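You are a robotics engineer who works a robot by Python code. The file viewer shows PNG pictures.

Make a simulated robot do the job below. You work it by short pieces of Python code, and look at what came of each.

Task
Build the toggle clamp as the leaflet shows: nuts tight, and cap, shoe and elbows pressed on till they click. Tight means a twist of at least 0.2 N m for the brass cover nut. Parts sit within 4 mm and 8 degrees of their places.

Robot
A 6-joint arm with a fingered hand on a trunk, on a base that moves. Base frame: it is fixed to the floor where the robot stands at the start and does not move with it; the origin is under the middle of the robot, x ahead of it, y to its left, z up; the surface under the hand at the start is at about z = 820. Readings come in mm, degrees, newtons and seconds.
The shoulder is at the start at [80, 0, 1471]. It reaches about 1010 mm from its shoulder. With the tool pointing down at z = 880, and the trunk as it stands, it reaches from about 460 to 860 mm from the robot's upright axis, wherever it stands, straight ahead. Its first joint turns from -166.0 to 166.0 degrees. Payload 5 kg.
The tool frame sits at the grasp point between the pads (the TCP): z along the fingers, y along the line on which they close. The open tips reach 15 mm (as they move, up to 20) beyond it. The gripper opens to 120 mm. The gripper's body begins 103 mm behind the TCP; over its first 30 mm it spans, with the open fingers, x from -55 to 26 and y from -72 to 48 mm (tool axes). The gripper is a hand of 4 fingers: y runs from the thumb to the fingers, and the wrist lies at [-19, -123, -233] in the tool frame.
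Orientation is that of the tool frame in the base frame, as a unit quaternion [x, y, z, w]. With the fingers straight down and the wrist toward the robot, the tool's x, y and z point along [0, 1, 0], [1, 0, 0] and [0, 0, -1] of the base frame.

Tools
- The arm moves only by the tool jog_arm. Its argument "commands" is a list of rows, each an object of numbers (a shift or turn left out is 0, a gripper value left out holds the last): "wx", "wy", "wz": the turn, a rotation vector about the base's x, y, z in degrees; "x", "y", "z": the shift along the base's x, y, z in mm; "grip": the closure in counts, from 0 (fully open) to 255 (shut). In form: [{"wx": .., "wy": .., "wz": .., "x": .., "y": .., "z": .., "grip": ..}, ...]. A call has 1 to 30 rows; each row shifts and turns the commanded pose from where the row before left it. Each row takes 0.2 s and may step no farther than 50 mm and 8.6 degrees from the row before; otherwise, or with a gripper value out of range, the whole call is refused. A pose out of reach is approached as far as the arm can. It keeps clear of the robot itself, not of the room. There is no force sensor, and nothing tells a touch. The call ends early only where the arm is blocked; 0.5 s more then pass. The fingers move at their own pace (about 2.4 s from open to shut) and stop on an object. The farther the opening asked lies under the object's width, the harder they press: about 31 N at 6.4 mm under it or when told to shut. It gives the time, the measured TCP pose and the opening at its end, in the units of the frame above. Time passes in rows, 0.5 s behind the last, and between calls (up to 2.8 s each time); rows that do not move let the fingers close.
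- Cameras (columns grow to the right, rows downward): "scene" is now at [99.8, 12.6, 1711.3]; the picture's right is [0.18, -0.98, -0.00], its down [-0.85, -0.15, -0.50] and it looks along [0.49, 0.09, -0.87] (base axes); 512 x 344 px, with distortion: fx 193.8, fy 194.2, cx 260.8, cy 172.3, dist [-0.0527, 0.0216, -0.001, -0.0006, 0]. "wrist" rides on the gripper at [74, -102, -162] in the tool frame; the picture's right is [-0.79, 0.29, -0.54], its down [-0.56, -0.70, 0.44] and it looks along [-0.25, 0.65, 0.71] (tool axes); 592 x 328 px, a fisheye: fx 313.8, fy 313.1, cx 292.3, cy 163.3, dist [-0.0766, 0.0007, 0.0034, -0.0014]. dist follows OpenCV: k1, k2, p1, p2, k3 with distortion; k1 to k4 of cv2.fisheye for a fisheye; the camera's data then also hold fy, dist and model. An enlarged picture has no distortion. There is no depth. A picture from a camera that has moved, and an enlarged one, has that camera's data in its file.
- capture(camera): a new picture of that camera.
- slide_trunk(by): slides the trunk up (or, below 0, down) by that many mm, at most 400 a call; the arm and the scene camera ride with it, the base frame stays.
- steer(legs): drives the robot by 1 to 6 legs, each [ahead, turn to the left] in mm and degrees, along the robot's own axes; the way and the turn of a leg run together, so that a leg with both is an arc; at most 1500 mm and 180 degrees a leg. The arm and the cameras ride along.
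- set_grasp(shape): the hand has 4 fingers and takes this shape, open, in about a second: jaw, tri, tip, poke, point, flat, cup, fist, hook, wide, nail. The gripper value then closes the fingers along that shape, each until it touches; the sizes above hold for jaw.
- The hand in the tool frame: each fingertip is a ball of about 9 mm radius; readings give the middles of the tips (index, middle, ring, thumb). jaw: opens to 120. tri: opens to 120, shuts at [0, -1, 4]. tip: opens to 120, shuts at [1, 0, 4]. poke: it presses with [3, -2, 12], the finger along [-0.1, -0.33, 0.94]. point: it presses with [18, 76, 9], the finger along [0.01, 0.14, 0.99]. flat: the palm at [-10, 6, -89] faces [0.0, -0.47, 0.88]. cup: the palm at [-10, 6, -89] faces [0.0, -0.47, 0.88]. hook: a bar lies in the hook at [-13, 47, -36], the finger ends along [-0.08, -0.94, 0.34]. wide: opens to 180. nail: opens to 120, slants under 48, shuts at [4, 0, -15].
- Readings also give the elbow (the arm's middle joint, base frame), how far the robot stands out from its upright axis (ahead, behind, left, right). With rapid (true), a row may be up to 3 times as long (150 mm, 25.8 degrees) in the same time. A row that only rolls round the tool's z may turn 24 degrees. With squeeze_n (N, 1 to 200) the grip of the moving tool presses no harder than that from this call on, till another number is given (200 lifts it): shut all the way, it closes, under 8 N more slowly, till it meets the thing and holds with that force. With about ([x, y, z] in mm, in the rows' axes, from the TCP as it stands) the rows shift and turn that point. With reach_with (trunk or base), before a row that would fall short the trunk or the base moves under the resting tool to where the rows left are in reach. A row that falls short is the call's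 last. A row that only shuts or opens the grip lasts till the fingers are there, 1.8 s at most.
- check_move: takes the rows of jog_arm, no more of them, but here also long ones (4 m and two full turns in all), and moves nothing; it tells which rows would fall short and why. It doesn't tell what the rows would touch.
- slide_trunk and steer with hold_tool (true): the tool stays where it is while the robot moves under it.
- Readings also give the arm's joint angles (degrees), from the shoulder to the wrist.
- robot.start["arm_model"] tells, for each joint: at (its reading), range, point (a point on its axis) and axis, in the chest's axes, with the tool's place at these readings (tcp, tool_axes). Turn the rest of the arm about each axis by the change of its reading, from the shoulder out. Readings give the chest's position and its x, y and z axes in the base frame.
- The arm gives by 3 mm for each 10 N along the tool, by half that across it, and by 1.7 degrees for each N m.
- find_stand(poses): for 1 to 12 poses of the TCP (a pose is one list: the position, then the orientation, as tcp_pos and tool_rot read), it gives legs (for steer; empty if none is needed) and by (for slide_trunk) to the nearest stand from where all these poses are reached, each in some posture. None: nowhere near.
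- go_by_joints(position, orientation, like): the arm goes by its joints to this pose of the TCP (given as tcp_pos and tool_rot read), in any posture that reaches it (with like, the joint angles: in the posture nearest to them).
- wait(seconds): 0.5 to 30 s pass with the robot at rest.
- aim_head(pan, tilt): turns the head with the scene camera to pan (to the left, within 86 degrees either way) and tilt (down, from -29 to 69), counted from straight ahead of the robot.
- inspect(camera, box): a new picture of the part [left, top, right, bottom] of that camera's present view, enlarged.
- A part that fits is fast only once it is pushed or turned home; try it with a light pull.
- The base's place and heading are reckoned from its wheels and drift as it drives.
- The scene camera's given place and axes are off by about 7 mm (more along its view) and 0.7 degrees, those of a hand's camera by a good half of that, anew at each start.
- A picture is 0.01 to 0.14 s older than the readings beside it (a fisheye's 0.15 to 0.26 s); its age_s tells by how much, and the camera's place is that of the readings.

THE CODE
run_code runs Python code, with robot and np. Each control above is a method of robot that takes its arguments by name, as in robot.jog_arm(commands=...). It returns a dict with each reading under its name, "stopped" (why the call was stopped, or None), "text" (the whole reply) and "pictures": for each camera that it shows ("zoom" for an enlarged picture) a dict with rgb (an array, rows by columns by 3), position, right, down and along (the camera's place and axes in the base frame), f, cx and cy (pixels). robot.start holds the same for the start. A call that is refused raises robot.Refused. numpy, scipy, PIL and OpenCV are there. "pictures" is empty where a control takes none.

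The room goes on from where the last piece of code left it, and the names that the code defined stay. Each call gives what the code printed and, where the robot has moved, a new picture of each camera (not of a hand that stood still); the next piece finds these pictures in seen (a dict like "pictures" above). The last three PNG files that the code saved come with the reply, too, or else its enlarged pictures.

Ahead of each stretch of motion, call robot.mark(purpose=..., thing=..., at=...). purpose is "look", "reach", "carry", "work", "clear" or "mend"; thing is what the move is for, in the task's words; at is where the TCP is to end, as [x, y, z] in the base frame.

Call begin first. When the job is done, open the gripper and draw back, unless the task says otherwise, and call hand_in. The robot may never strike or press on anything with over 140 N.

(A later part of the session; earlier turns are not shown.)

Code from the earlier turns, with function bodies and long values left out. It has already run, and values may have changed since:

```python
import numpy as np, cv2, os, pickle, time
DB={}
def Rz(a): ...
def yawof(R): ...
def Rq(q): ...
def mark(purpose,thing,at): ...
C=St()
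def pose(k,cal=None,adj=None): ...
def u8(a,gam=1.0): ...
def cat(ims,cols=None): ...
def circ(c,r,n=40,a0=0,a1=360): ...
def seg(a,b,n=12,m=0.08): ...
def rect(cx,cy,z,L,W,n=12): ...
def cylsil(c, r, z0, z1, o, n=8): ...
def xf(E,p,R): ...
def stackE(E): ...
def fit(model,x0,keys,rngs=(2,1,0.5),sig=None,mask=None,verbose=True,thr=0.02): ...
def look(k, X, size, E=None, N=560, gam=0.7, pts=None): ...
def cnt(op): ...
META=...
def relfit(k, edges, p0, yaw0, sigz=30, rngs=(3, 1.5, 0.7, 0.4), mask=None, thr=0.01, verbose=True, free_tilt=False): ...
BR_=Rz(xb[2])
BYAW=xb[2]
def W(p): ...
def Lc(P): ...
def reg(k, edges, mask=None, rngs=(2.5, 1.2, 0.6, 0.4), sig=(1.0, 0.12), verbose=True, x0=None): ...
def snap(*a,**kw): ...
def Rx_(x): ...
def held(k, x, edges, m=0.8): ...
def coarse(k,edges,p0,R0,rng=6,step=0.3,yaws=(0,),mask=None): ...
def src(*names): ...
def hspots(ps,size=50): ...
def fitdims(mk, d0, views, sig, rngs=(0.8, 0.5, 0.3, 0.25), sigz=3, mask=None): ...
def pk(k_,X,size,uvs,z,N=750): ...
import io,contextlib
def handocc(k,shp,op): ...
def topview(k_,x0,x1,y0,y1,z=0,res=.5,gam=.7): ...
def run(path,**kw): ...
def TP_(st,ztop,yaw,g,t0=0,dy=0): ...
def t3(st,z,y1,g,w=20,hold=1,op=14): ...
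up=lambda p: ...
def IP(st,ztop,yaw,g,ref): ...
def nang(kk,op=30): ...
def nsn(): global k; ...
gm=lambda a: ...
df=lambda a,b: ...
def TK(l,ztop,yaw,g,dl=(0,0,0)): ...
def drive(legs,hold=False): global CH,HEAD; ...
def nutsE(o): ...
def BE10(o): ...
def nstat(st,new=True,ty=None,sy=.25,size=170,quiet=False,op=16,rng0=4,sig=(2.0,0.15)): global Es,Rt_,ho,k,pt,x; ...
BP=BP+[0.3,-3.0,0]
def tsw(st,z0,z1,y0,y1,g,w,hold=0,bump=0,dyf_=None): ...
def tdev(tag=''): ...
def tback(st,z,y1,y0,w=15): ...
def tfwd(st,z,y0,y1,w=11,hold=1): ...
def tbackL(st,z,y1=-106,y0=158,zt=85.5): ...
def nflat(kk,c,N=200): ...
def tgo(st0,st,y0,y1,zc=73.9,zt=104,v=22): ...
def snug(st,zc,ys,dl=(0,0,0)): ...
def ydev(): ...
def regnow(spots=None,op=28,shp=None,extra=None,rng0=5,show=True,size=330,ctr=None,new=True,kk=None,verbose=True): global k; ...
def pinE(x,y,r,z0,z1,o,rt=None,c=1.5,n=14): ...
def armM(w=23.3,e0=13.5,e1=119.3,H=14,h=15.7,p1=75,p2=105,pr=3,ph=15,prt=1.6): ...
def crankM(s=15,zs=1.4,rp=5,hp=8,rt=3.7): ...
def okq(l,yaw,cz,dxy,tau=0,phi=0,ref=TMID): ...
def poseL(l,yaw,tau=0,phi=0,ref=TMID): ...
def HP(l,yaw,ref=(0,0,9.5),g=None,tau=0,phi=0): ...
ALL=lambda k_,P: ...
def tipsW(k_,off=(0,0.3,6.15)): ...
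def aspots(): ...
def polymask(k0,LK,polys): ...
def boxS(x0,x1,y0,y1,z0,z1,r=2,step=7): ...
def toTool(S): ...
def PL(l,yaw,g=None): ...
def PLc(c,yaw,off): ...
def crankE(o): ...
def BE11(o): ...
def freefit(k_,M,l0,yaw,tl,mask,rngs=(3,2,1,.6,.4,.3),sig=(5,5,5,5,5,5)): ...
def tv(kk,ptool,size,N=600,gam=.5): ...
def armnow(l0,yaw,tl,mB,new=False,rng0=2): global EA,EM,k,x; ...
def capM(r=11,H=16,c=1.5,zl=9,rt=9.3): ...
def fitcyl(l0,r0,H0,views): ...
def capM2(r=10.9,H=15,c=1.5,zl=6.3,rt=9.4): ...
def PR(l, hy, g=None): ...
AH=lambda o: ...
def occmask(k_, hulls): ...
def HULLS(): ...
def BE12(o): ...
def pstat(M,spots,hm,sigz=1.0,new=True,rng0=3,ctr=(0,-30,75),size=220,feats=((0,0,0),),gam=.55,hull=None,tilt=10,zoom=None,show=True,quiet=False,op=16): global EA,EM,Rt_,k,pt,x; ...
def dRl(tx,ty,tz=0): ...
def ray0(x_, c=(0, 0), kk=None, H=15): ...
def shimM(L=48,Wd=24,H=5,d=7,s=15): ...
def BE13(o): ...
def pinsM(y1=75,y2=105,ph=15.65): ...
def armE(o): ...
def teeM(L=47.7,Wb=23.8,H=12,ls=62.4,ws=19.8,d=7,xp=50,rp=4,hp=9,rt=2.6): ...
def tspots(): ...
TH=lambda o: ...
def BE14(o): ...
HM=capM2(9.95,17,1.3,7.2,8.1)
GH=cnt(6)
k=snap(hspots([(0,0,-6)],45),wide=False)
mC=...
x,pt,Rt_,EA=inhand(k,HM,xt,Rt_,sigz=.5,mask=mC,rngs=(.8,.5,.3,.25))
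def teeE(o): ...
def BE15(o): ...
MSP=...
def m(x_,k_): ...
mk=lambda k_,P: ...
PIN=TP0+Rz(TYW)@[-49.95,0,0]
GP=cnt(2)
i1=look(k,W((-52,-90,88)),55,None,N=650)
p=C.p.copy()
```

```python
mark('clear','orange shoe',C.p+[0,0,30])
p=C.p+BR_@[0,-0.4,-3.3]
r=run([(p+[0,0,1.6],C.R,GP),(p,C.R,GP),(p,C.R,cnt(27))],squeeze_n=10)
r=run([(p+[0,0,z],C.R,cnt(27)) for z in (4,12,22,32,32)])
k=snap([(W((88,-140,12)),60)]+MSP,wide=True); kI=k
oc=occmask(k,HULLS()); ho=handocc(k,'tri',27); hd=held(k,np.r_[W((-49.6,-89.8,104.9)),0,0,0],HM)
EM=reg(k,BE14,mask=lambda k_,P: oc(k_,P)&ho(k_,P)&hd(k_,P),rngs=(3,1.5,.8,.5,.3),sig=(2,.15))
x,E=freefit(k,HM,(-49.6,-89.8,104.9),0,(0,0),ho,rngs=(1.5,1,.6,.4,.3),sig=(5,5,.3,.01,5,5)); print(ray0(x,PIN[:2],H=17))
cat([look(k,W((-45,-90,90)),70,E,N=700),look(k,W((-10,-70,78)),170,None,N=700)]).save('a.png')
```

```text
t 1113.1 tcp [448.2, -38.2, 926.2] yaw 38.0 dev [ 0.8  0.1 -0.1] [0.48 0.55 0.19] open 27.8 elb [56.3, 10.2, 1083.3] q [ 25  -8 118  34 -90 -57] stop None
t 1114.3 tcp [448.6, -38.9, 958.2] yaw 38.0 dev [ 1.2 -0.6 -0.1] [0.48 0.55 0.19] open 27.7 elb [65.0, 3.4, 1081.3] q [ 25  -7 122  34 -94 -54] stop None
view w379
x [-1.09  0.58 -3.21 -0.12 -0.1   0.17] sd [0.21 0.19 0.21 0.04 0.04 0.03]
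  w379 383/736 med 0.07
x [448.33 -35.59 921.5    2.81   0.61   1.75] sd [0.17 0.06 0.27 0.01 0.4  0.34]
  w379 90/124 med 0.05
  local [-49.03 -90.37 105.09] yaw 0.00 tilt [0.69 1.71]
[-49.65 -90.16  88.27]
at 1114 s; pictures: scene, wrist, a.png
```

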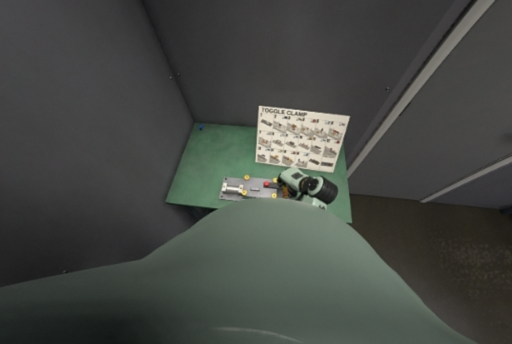

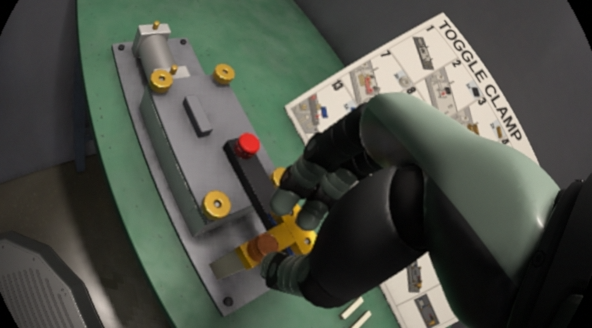

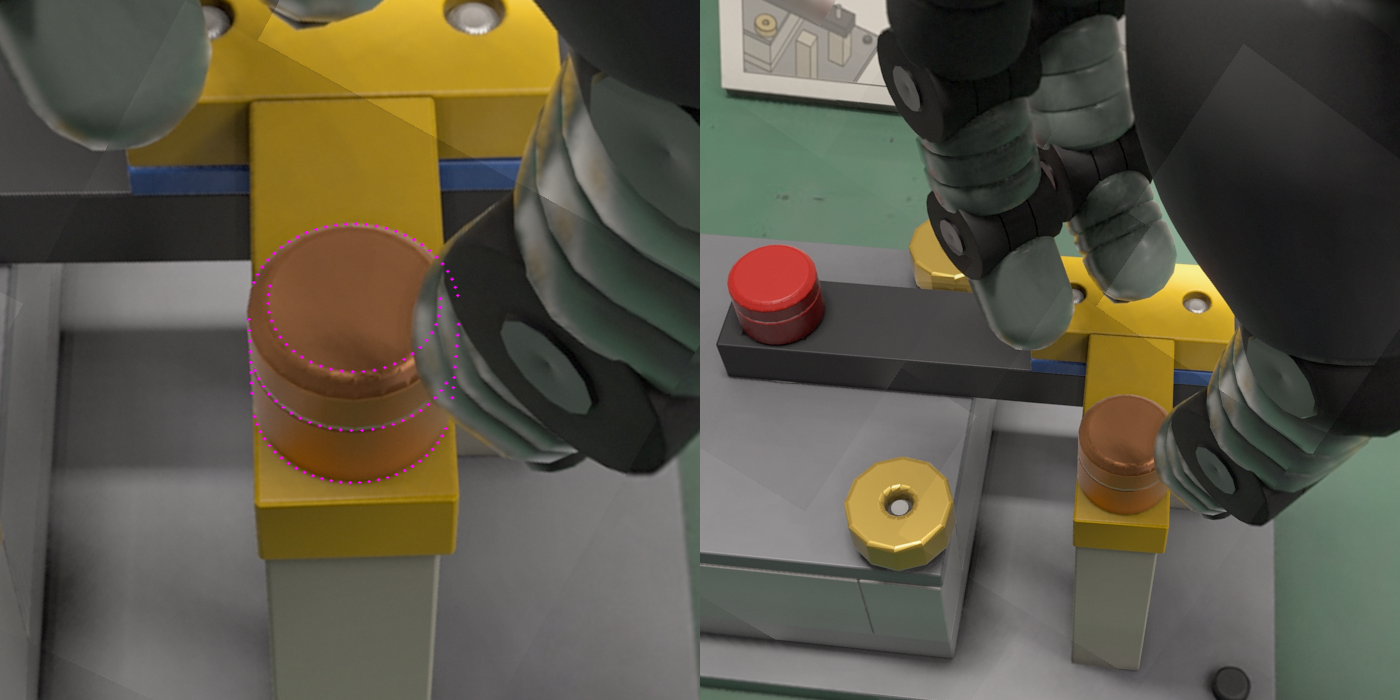

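```python
def elbM(r=8,H=25,c=1.4,zl=14,rt=6.4,rs=6,hs=7,ls=24,cs=1.0):
    def f(o):
        a=np.degrees(np.arctan2(o[1],o[0]))
        E=[circ([0,0,-c],r,24,a+100,a+260),circ([0,0,-H+.3],r,24,a-75,a+75),circ([0,0,0],rt,28,a-110,a+110),circ([0,0,-zl],r,20,a-70,a+70)]+cylsil([0,0],r,-H+.5,-c,o,12)
        d=np.array([o[1],o[2]+hs]); D=np.linalg.norm(d); a2=np.arctan2(d[1],d[0]); b=np.arccos(rs/D)
        for s in (-1,1):
            y,z=rs*np.cos(a2+s*b),rs*np.sin(a2+s*b)-hs; E.append(seg([r+1,y,z],[ls-cs,y,z],12))
        # outline of the spout's end: the half that stands against the background
        front=o[0]>ls; an=np.linspace(-1.25,1.25,16)+(a2+np.pi if front else a2)
        E.append((np.c_[np.full(16,ls-cs*.6),(rs-cs*.3)*np.cos(an),(rs-cs*.3)*np.sin(an)-hs],np.c_[np.zeros(16),-np.sin(an),np.cos(an)]))
        return E
    return f
def selfvis(x_,D):
    r,H,c,zl,rt,rs,hs,ls,cs=D; Q=Rx_(x_)
    def f(k_,P):
        o=Q.T@(pose(k_)[0]-x_[:3]); L=(P-x_[:3])@Q; v=o-L; v/=np.linalg.norm(v,axis=1)[:,None]; ok=np.ones(len(P),bool)
        for s in np.arange(0.5,40,.5):
            X=L+v*s; inb=(np.hypot(X[:,0],X[:,1])<r-.35)&(X[:,2]<-c)&(X[:,2]>-H); ins=(X[:,0]>0)&(X[:,0]<ls-cs)&(np.hypot(X[:,1],X[:,2]+hs)<rs-.35); ok&=~(inb|ins)
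        return ok&~((L[:,0]>0)&(np.hypot(L[:,0],L[:,1])<r+.5)&(np.hypot(L[:,1],L[:,2]+hs)<rs+.5)&(L[:,2]<-.5))
    return f
ED=np.array([8,25,1.4,14,6.4,6,7,24,1.0])
def elbloc(kk,l,yaw,mask=ALL,rng=5,yaws=(-6,-3,0,3,6),sigz=.01):
    M=elbM(*ED)
    with contextlib.redirect_stdout(io.StringIO()):
        p_,dy=coarse(kk,M,W(l),Rz(BYAW+yaw),rng,yaws=yaws,mask=mask)
        sv=selfvis(np.r_[p_,BYAW+yaw+dy,0,0],ED)
        x_,xt,E=relfit(kk,M,p_,BYAW+yaw+dy,sigz=sigz,mask=lambda k_,P: sv(k_,P)&mask(k_,P),rngs=(1.2,.8,.5,.3))
    print(kk,'local',Lc(x_[:3]),'yaw %.1f'%(x_[3]-BYAW),'tool',xt); P,T=stackE(E); m_=sv(kk,P)&mask(kk,P); return x_,[(P[m_],T[m_])]
ims=[]; xs={}
for kk,l,yw,yws in (('w337',(84,-144,25),38,(-6,-3,0,3,6)),('w168',(83.3-.3,-144.4+3,25),38,(-6,-3,0,3,6)),('w368',(84,-144,25),38,(-6,-3,0,3,6)),('w357',(360,443,25),-25,np.arange(-20,21,4)),('w338',(360,443,25),-25,np.arange(-20,21,4)),('w101',(360,446,25),-25,np.arange(-20,21,4))):
    try:
        x_,E=elbloc(kk,l,yw,rng=8,yaws=yws); xs[kk]=x_; ims.append(look(kk,x_[:3]+Rx_(x_)@[7,0,-11],50,E,N=480))
    except Exception as e: print(kk,e)
cat(ims,3).save('a.png')
```

```text
w337 local [  87.31 -147.48   25.  ] yaw 42.7 tool [85.   84.74 60.08]
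w168 local [  85.71 -143.49   25.  ] yaw 40.5 tool [ 52.48 -19.9   10.02]
w368 local [  85.36 -144.46   25.  ] yaw 40.1 tool [ 52.88 122.89  99.15]
w357 local [363.18 444.35  25.  ] yaw -25.3 tool [207.26 154.91  25.83]
w338 local [363.59 444.74  25.  ] yaw -26.2 tool [ 29.03 391.92  19.48]
w101 local [360.96 448.35  25.  ] yaw -25.4 tool [108.1   -3.72  23.84]
at 1114 s; pictures: a.png
```

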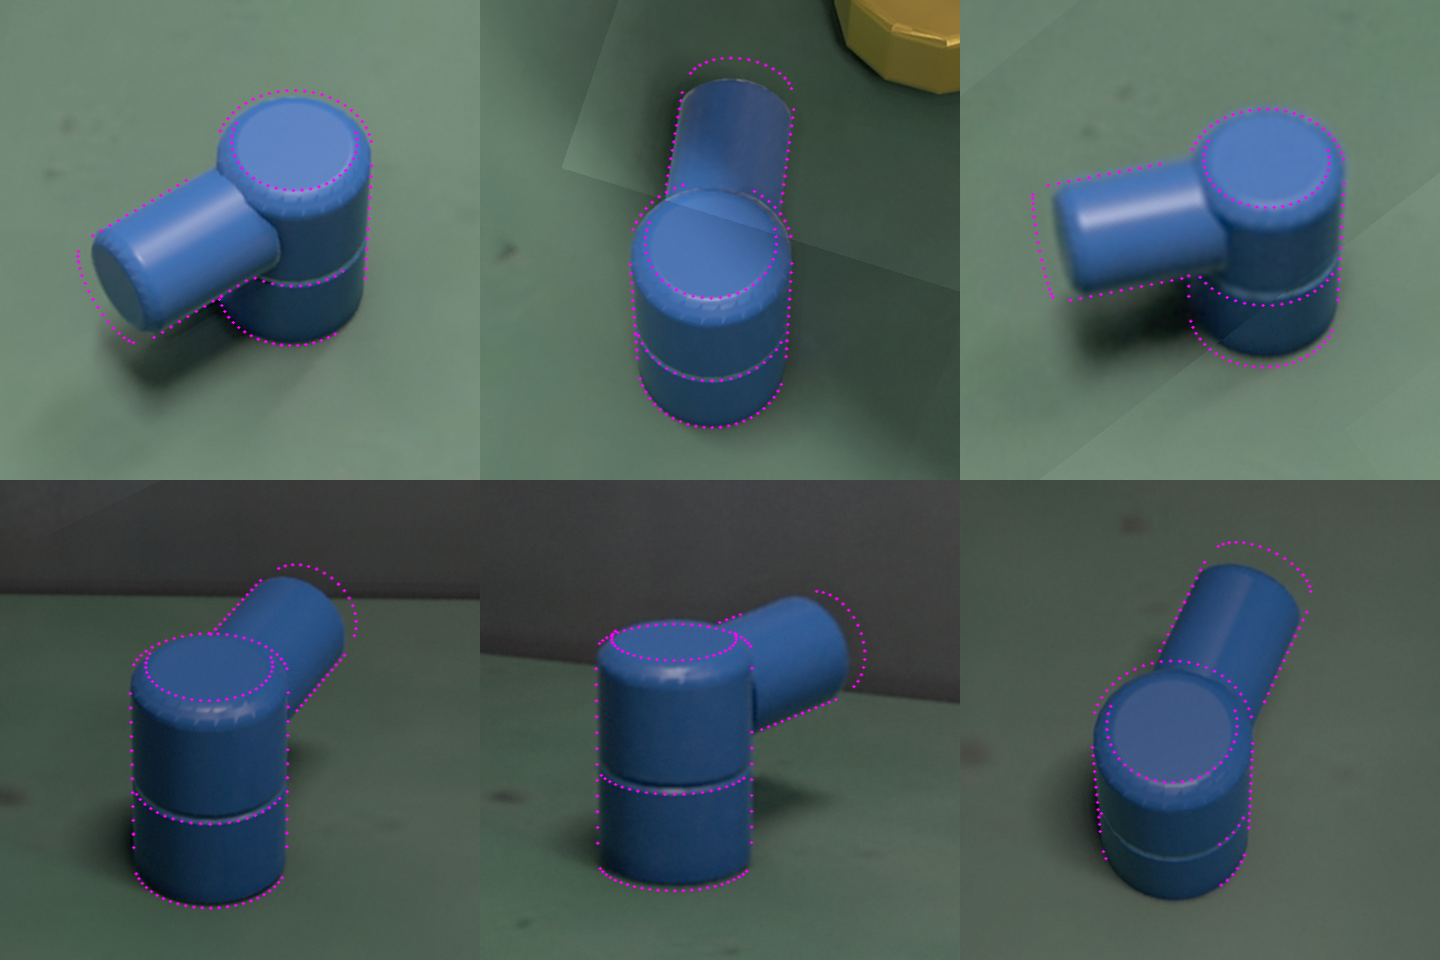

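```python
ED=np.array([7.9,24,1.6,14,6.1,5.9,7,22,1.0])
xs={}
for kk,l,yw in (('w337',(87,-147.5,24),42),('w168',(85.7,-143.5,24),40),('w357',(363.2,444.3,24),-25),('w338',(363.6,444.7,24),-26),('w101',(361,448,24),-25)):
    xs[kk]=elbloc(kk,l,yw,rng=4)[0]
SV={kk:selfvis(xs[kk],ED) for kk in xs}
m,x0,sg,ks=fitdims(elbM,ED,xs,[.3,1,.3,1,.5,.3,.7,1,.01],sigz=.5)
xx=fit(m,x0,ks,rngs=(1,.6,.4,.3,.25),sig=sg,mask=lambda k_,P: SV[k_](k_,P),thr=.005,verbose=False); ED=xx[:9]; print(ED.round(2),[(Lc(xx[9+4*i:12+4*i]).round(1).tolist(),round(xx[12+4*i]-BYAW,1)) for i in range(len(ks))])
ims=[]
for i,kk in enumerate(ks):
    x_=np.r_[xx[9+4*i:13+4*i],0,0]; P,T=stackE(m(xx,kk)); m_=selfvis(x_,ED)(kk,P); ims.append(look(kk,x_[:3]+Rx_(x_)@[7,0,-11],45,[(P[m_],T[m_])],N=480))
cat(ims,3).save('a.png')
```

```text
w337 local [  87.35 -147.71   24.  ] yaw 40.9 tool [85.02 84.96 61.08]
w168 local [  85.84 -143.41   24.  ] yaw 40.8 tool [ 52.58 -19.81  11.02]
w357 local [364.15 444.35  24.  ] yaw -24.5 tool [207.67 155.79  26.83]
w338 local [365.67 445.24  24.  ] yaw -24.8 tool [ 28.71 394.03  20.48]
w101 local [360.82 448.32  24.  ] yaw -24.2 tool [108.01  -3.84  24.84]
[ 7.9  24.18  1.33 12.89  5.95  5.97  6.92 22.03  1.  ] [([87.3, -147.6, 23.9], np.float64(40.8)), ([85.7, -143.6, 24.1], np.float64(41.0)), ([363.2, 444.4, 24.4], np.float64(-24.2)), ([364.1, 444.8, 24.4], np.float64(-23.8)), ([361.2, 448.3, 23.2], np.float64(-24.2))]
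at 1114 s; pictures: a.png
```

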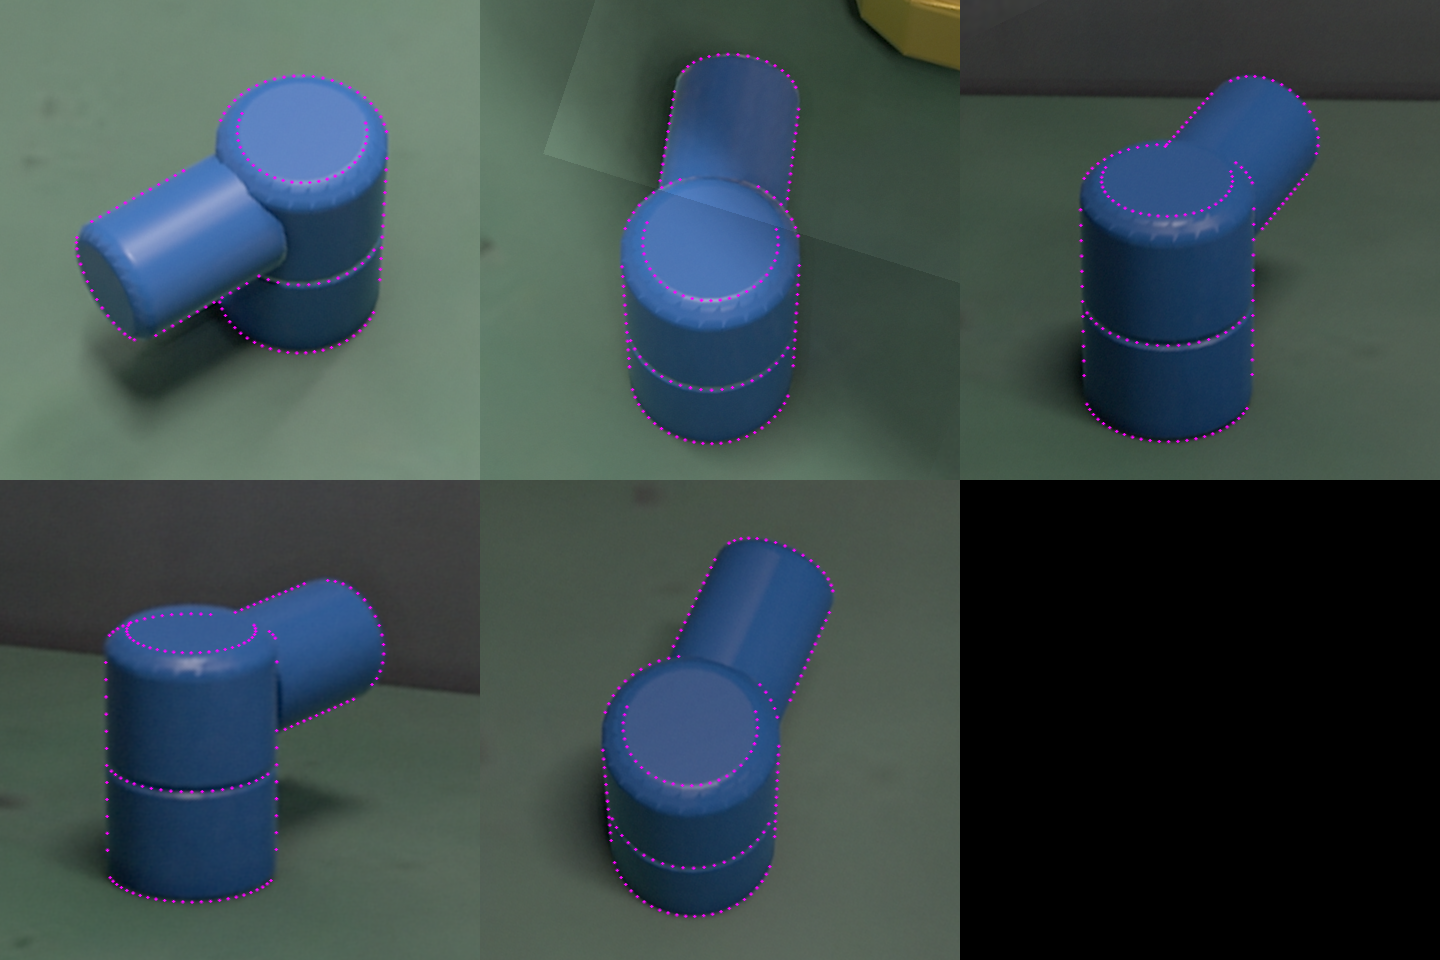

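```python
EM_=elbM(*ED)
def portM(y,zt=63,zb=54,r=4,rt=2.5,x=-26,w=44,d=20,dy=0):
    def f(o): return pinE(x,y,r,zb,zt,o,rt)+rect(x,y+dy,zb-.3,w,d,14)
    return f
PV=('w327','w320','w341','w347','w343')
for y0 in (121.55,206.5):
    def m(x_,kk): return xf(portM(*x_)(Lc(pose(kk)[0])),BP,BR_)
    print([np.round(pk(kk,W((-26,y0,63)),30,[(375,375)],63)[0],1).tolist() for kk in PV[:1]])
cat([topview('w327',-60,10,100,230,z=63,res=.16),topview('w320',-60,10,100,230,z=63,res=.16),topview('w327',-60,10,100,230,z=54,res=.16),topview('w320',-60,10,100,230,z=54,res=.16)],2).save('a.png')
EF=np.array([363,445,17.]); cF=EF+Rz(-24.2)@[6.3,0,0]
for dxy in ((0,0),(40,0),(80,0),(0,80),(40,80),(0,150),(40,150)):
    print(dxy,[ (tau,phi) for tau in (0,-8,-15) for phi in (0,8,15,22) if any(okq(cF,65.8,cz,dxy,tau,phi)[0] for cz in (1100,1140,1200,1260))])
```

```text
[[-26.0, 121.5, 63.0]]
[[-26.0, 206.5, 63.0]]
(0, 0) [(-15, 22)]
(40, 0) [(0, 22), (-8, 15), (-8, 22), (-15, 8), (-15, 15), (-15, 22)]
(80, 0) [(0, 8), (0, 15), (0, 22), (-8, 0), (-8, 8), (-8, 15), (-8, 22), (-15, 0), (-15, 8), (-15, 15), (-15, 22)]
(0, 80) [(-8, 15), (-8, 22), (-15, 8), (-15, 15), (-15, 22)]
(40, 80) [(0, 8), (0, 15), (0, 22), (-8, 0), (-8, 8), (-8, 15), (-8, 22), (-15, 0), (-15, 8), (-15, 15), (-15, 22)]
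(0, 150) [(0, 15), (0, 22), (-8, 8), (-8, 15), (-8, 22), (-15, 0), (-15, 8), (-15, 15), (-15, 22)]
(40, 150) [(0, 0), (0, 8), (0, 15), (0, 22), (-8, 0), (-8, 8), (-8, 15), (-8, 22), (-15, 0), (-15, 8), (-15, 15), (-15, 22)]
at 1114 s; pictures: a.png
```

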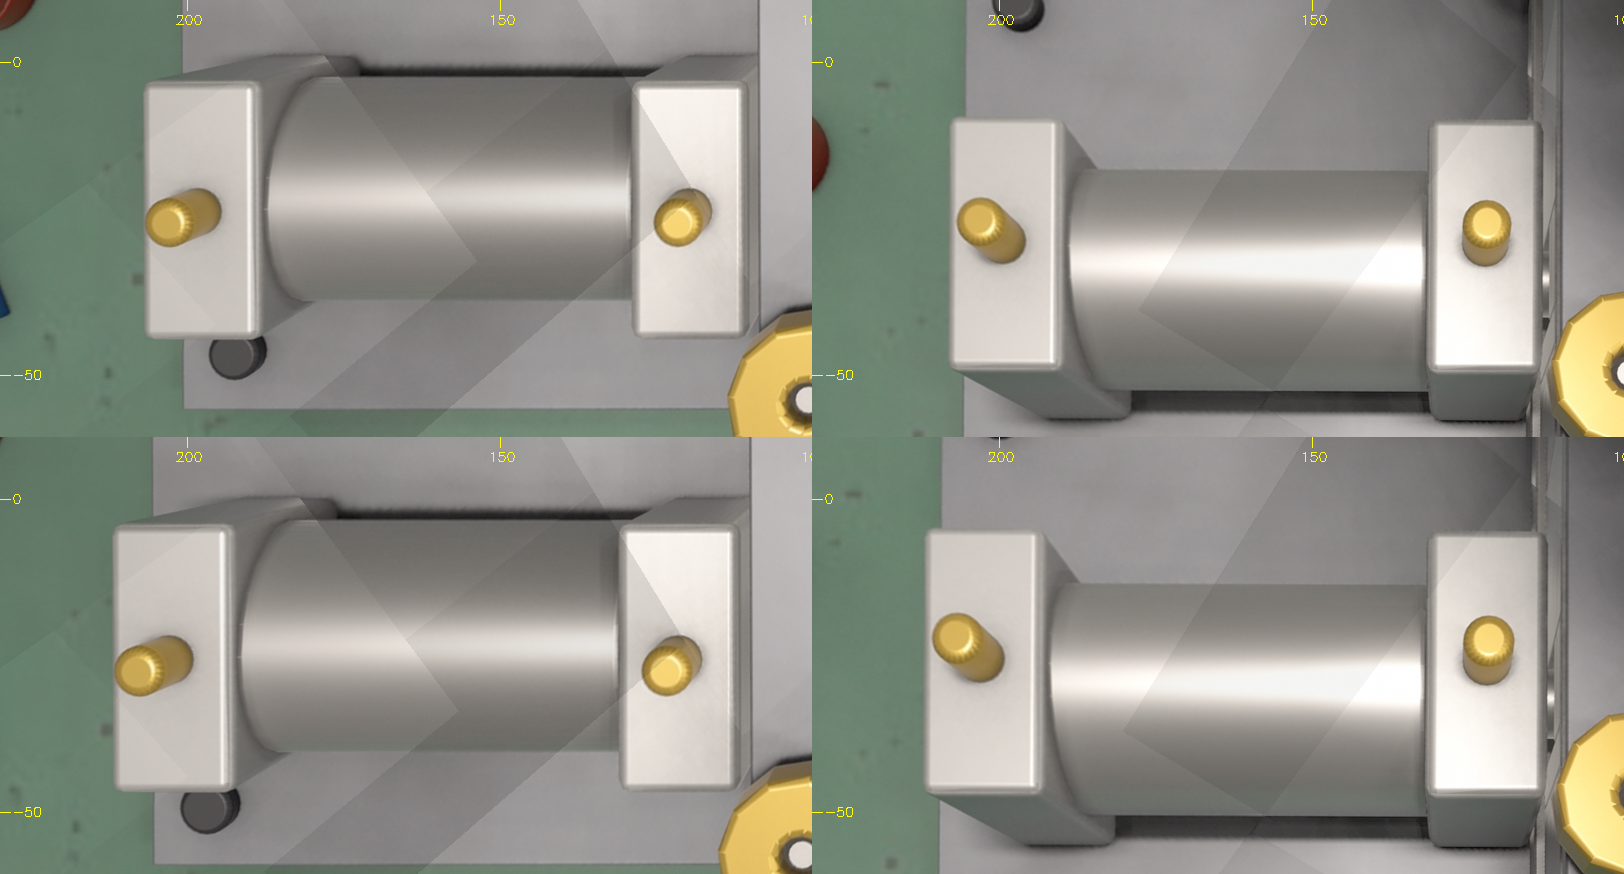

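```python
ims=[]
r_=robot.capture(camera='wrist')['pictures']['wrist']; ims.append(cv2.resize(u8(r_['rgb'].astype(np.float32),.5) if False else (255*(r_['rgb']/255.)**.5).astype(np.uint8),None,fx=1.6,fy=1.6))
for kk in ('w372','w348','w334'):
    rgb=DB[kk][0]['rgb']; ims.append(cv2.resize((255*(rgb/255.)**.5).astype(np.uint8),None,fx=1.6,fy=1.6))
cat(ims,2).save('a.png')
r_=robot.inspect(camera='wrist',box=[0,150,170,328])['pictures']['zoom']; cat([(255*(r_['rgb']/255.)**.5).astype(np.uint8)]).save('b.png')
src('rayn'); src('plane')
```

```text
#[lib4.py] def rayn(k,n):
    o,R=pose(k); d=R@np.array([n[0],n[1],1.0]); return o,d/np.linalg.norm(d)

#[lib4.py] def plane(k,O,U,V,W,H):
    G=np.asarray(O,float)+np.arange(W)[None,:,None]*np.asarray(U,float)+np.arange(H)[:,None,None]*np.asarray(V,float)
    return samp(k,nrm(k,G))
at 1114 s; pictures: a.png, b.png
```

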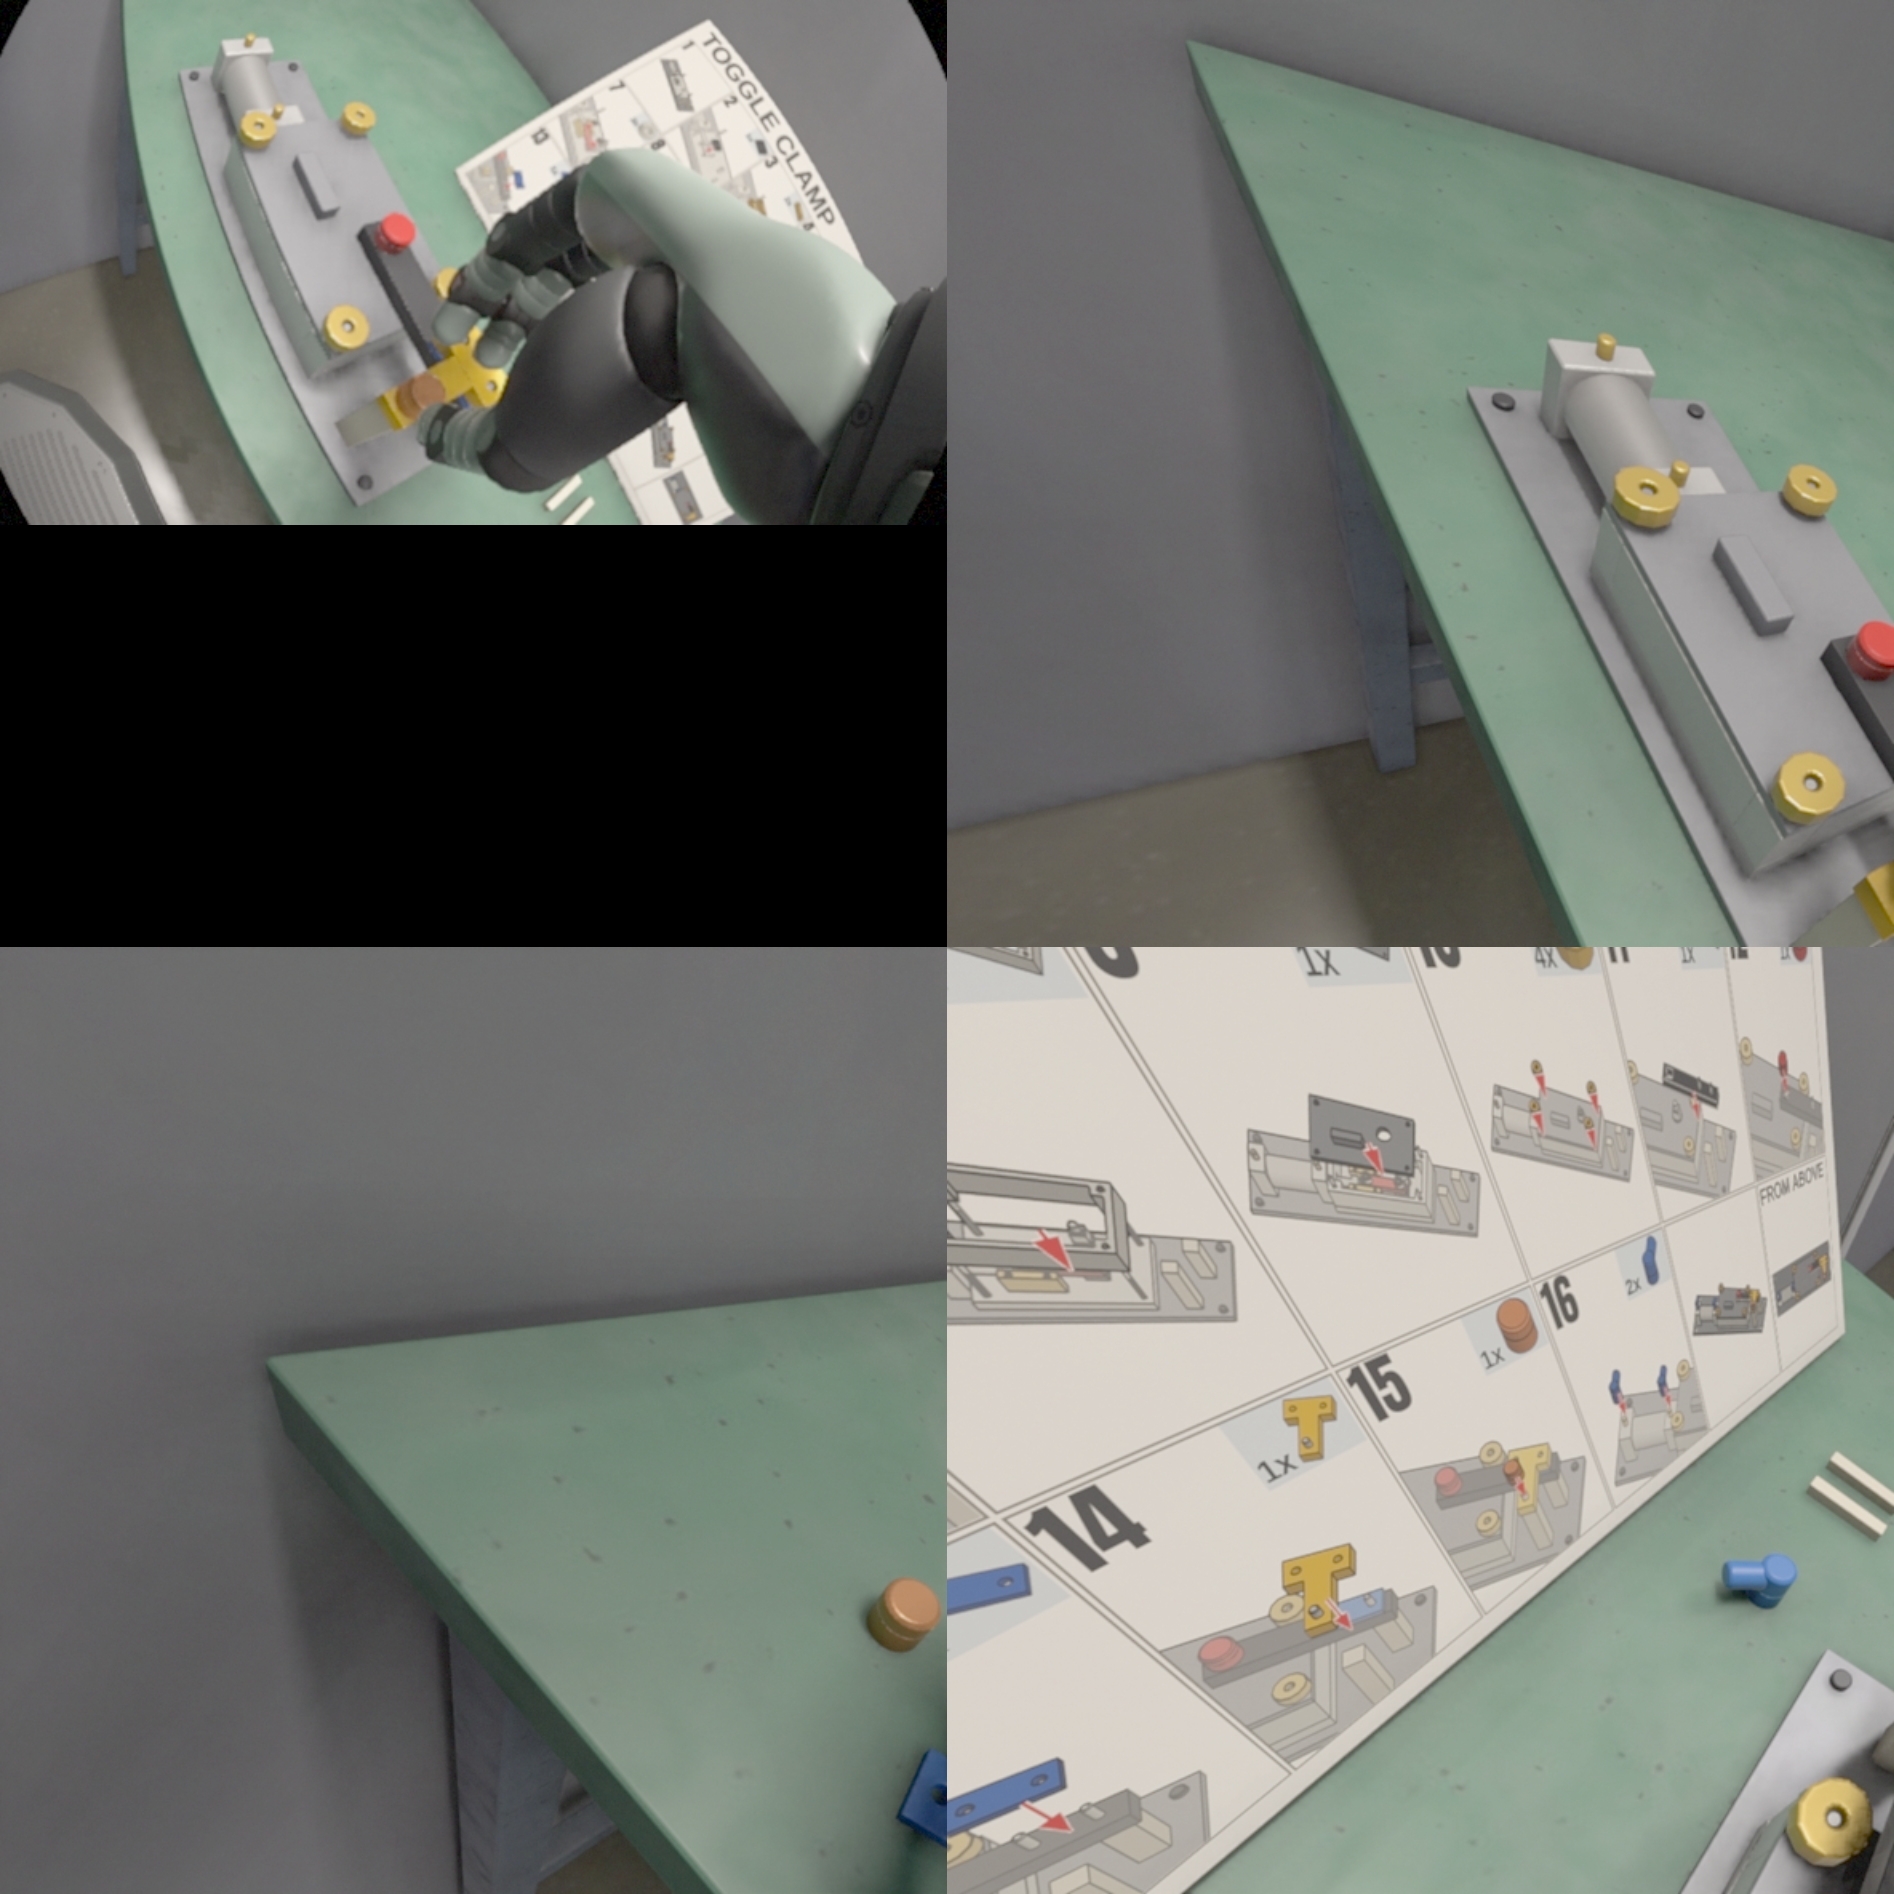

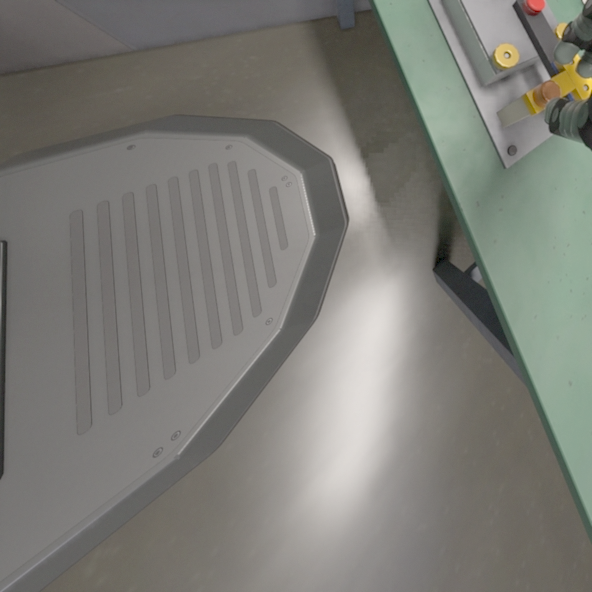

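```python
def hit(p,u,v,z):
    d=np.array(p['along'])+np.array(p['right'])*(u-p['cx'])/p['f']+np.array(p['down'])*(v-p['cy'])/p['f']; o=np.array(p['position']); return (o+d*(z-o[2])/d[2]).round(0)
print('right leg',hit(r_,434,268,0),hit(r_,445,258,0),'left leg',hit(r_,342,29,0),hit(r_,354,28,0))
for z in (0,150,250,300): print(z,[hit(r_,u,v,z)[:2].tolist() for u,v in ((349,218),(333,160),(278,121),(175,115),(318,316),(225,440),(0,592),(7,241),(3,478))])
print('edge',hit(r_,380,20,816),hit(r_,560,400,816))
```

```text
right leg [ 422. -327.    0.] [ 455. -324.    0.] left leg [382. 494.   0.] [415. 490.   0.]
0 [[277.0, -82.0], [276.0, 84.0], [190.0, 246.0], [28.0, 340.0], [183.0, -248.0], [31.0, -337.0], [-172.0, -306.0], [-167.0, 183.0], [-170.0, -173.0]]
150 [[283.0, -77.0], [282.0, 67.0], [208.0, 207.0], [67.0, 289.0], [201.0, -221.0], [70.0, -298.0], [-106.0, -271.0], [-102.0, 152.0], [-105.0, -156.0]]
250 [[287.0, -74.0], [286.0, 55.0], [219.0, 181.0], [93.0, 255.0], [213.0, -202.0], [96.0, -272.0], [-62.0, -248.0], [-58.0, 132.0], [-61.0, -144.0]]
300 [[289.0, -72.0], [288.0, 49.0], [225.0, 168.0], [106.0, 237.0], [220.0, -193.0], [109.0, -258.0], [-40.0, -236.0], [-36.0, 122.0], [-39.0, -138.0]]
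edge [368. 104. 816.] [ 399. -262.  816.]
at 1114 s; pictures: none, as the robot has not moved
```

```python
rows=[]
for kk in META:
    r0=META[kk].get('r',META[kk])
    if kk.startswith('w') and isinstance(r0,dict) and 'chest position' in r0 and kk in DB:
        wide=[p for p in DB[kk] if p['rgb'].shape[0]==328]
        if wide: rows.append((kk,round(r0['chest position'][2]),round(yawof(Rq(r0['tool_rot']))),r0['stands out'][:2],np.round(r0['tcp_pos']).tolist()))
low=[r0 for r0 in rows if r0[1]<1400]
print(len(rows),len(low)); print([(a,b,c,d[1]) for a,b,c,d,e in low])
```

```text
0 0
[]
at 1114 s; pictures: none, as the robot has not moved
```

```python
print([p['rgb'].shape for p in DB['w372']][:6],list(META['w372'].keys()),list(META['w50'].keys()))
rows=[]
for kk in META:
    r0=META[kk].get('r',META[kk])
    if kk.startswith('w') and 'chest position' in r0: rows.append((kk,round(r0['chest position'][2]),round(yawof(Rq(r0['tool_rot'])))))
print([r0 for r0 in rows if r0[1]<1400])
```

```text
[(592, 592, 3), (592, 592, 3), (592, 592, 3), (592, 592, 3), (592, 592, 3), (592, 592, 3)] ['p', 'R', 'g', 'r'] ['p', 'R', 'g', 'r']
[('w4', 1372, -94), ('w5', 1372, -94), ('w6', 1372, -94), ('w7', 1372, -94), ('w8', 1372, -94), ('w9', 1372, -85), ('w10', 1372, 3), ('w11', 1372, 2), ('w12', 1372, 1), ('w13', 1372, 1), ('w14', 1372, 1), ('w15', 1372, -4), ('w16', 1372, -4), ('w17', 1371, -4), ('w18', 1372, -4), ('w19', 1371, -4), ('w20', 1372, 0), ('w21', 1372, 0), ('w22', 1371, -1), ('w23', 1372, -1), ('w25', 1161, -81), ('w26', 1161, -96), ('w27', 1161, -96), ('w33', 1258, 33), ('w34', 1258, 33), ('w35', 1258, 33), ('w36', 1258, 33), ('w37', 1351, 65), ('w38', 1350, 65), ('w39', 1350, 65), ('w78', 1147, -44), ('w79', 1147, -44), ('w80', 1148, -44), ('w81', 1148, -53), ('w82',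 1148, -62), ('w83', 1148, -62), ('w84', 1148, -62), ('w85', 1148, -62), ('w86', 1148, -62), ('w87', 1148, -62), ('w88', 1148, -62), ('w89', 1340, 29), ('w90', 1340, 29), ('w91', 1340, 29), ('w92', 1340, -85), ('w93', 1340, -86), ('w94', 1340, -86), ('w95', 1340, 4), ('w96', 1340, 4), ('w97', 1340, 4), ('w98', 1340, 4), ('w99', 1340, 4), ('w100', 1340, 4), ('w101', 1142, -16), ('w102', 1142, -17), ('w103', 1142, -17), ('w104', 1142, -17), ('w105', 1142, -17), ('w106', 1142, -17), ('w107', 1142, 63), ('w108', 1142, -31), ('w109', 1142, -31), ('w110', 1142, -31), ('w111', 1360, 3), ('w112', 1360, 4), ('w113', 1359, 4), ('w114', 1359, 4), ('w115', 1360, 4)]
at 1114 s; pictures: none, as the robot has not moved
```

```python
ims=[]
for kk in ('w25','w26','w4','w9','w92','w107','w334','w364'):
    o=pose(kk)[0]; print(kk,o.round(0),len(DB[kk]))
    try: ims.append(look(kk,np.array([200,o[1]-200,550.]),900,None,N=450,gam=.5))
    except Exception as e: print(e)
cat(ims,4).save('a.png')
```

```text
w25 [ 792.  348. 1086.] 8
w26 [ 851.  279. 1040.] 8
w4 [722. 339. 998.] 7
w9 [ 699.  343. 1032.] 11
w92 [ 767.  352. 1066.] 10
w107 [ 639.  347. 1002.] 13
w334 [ 567.  107. 1082.] 16
w364 [ 539.   71. 1069.] 15
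at 1114 s; pictures: a.png
```

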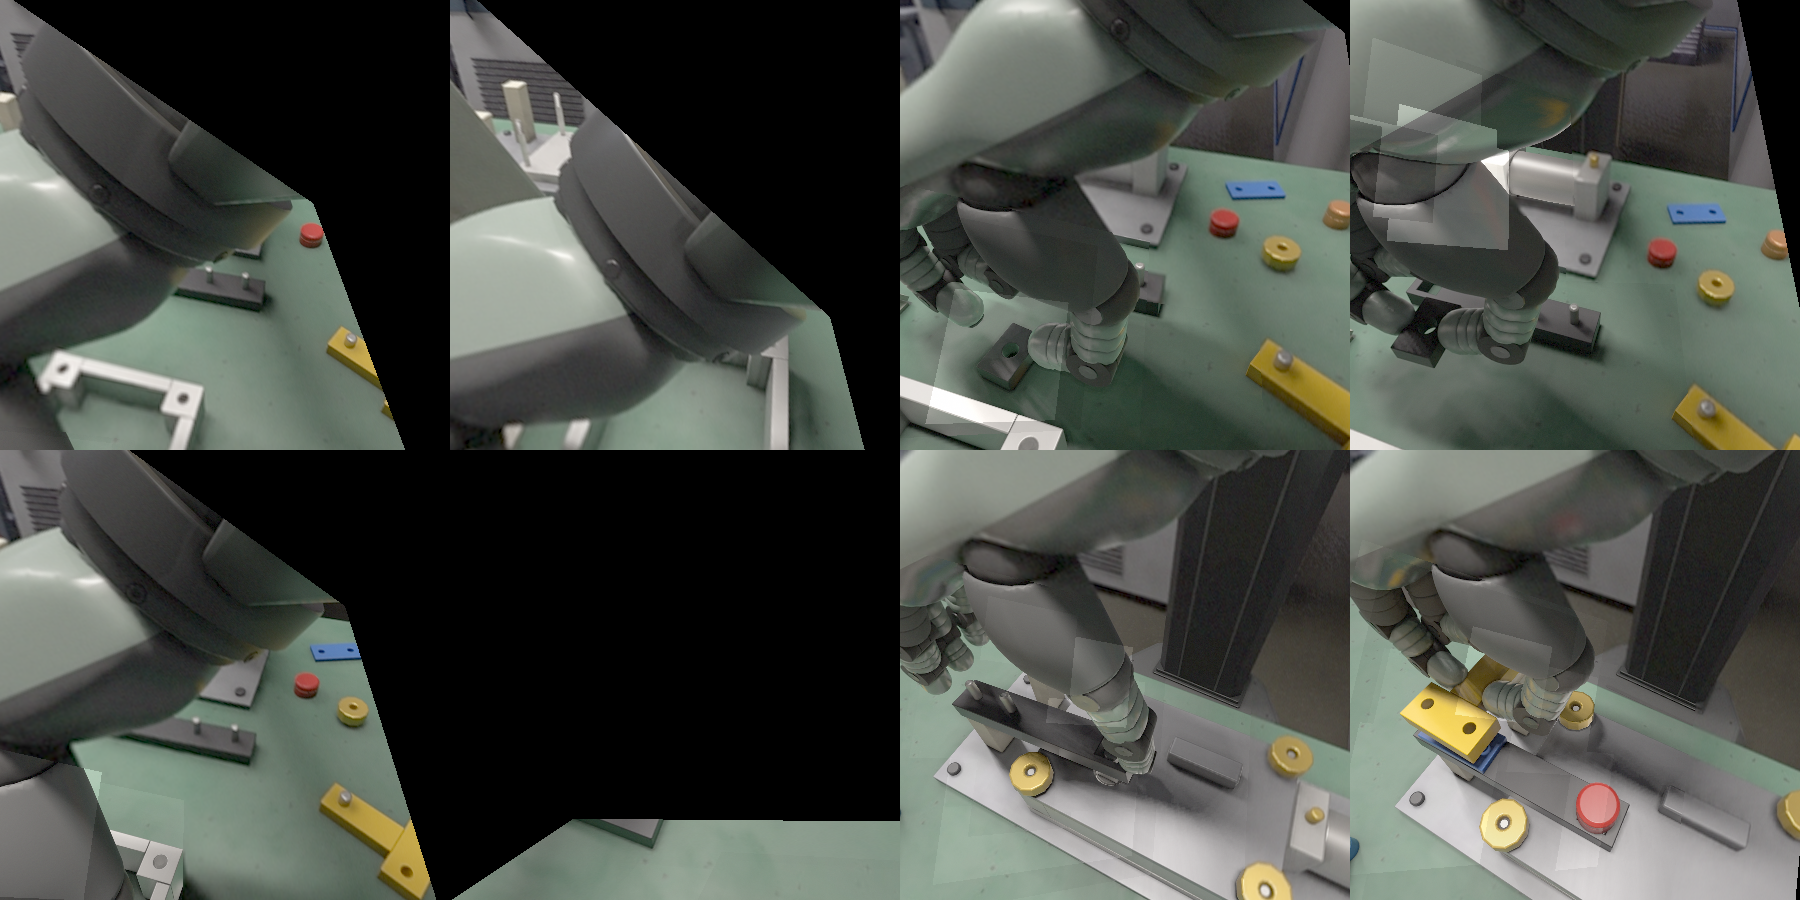

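```python
def portsM(x1=-25.8,y1=121.7,x2=-25.6,y2=203,zt=63,zb=53,r=4,rt=2.5,w=41.6,d=18.6):
    def f(o): return pinE(x1,y1,r,zb,zt,o,rt)+pinE(x2,y2,r,zb,zt,o,rt)+rect(x1,y1,zb-.6,w,d,14)+rect(x2,y2,zb-.6,w,d,14)
    return f
def m(x_,kk): return xf(portsM(*x_)(Lc(pose(kk)[0])),BP,BR_)
PD=fit(m,[-25.8,121.7,-25.6,203,63,53,4,2.5,41.6,18.6],['w327','w320','w341','w347'],rngs=(1.2,.8,.5,.3),sig=[1,1,1,1,1,1,.3,.5,1,1],mask=ALL,thr=.01); print(PD.round(2))
cat([look(kk,W((-26,162,55)),125,m(PD,kk),N=700) for kk in ('w327','w320')]).save('a.png')
czs=np.arange(1160,1561,40); print(czs)
cN=np.array([85.7,-145.5,17])+Rz(40.8)@[6.3,0,0]
for nm,l,yw,dx in (('near',cN,-49.2,0),('p2',(-19.3,203,70),-90,0),('p2up',(-19.3,203,110),-90,0),('far',cF,65.8,100),('far',cF,65.8,120),('farup',cF+[0,0,60],65.8,120),('p1',(-19.5,121.7,70),90,0),('p1',(-19.5,121.7,70),90,60),('p1',(-19.5,121.7,70),90,120),('p1up',(-19.5,121.7,110),90,120)):
    print('%6s'%nm,dx,''.join('#' if okq(l,yw,cz,(dx,0))[0] else '.' for cz in czs),okq(l,yw,1488,(dx,0))[1].round())
```

```text
x [-25.83 121.99 -25.77 203.67  62.23  51.89   3.88   2.59  42.14  19.34] sd [0.03 0.02 0.03 0.04 0.11 0.06 0.03 0.04 0.05 0.05]
  w327 162/192 med 0.08; w320 150/192 med 0.10; w341 167/192 med 0.17; w347 168/192 med 0.16
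[-25.83 121.99 -25.77 203.67  62.23  51.89   3.88   2.59  42.14  19.34]
[1160 1200 1240 1280 1320 1360 1400 1440 1480 1520 1560]
  near 0 .########## [  0.   5.  90. -28. -69.  50.]
    p2 0 ..........# [ -47.   22.   76.  -30. -115.  123.]
  p2up 0 ........... [ -47.   22.   82.  -33. -115.  119.]
   far 100 ........... [-32.  52.  20.  20. -42. -43.]
   far 120 ##......... [-33.  51.  20.  20. -41. -44.]
 farup 120 ####....... [-33.  55.  20.  22. -45. -45.]
    p1 0 ......##### [ -8.   6.  97.  37. -98. -78.]
    p1 60 ......##### [ -9.  -2. 106.  37. -98. -76.]
    p1 120 ......##### [-11. -10. 115.  37. -97. -75.]
  p1up 120 .......#### [ -11.   -9.  120.   38. -103.  -71.]
at 1114 s; pictures: a.png
```

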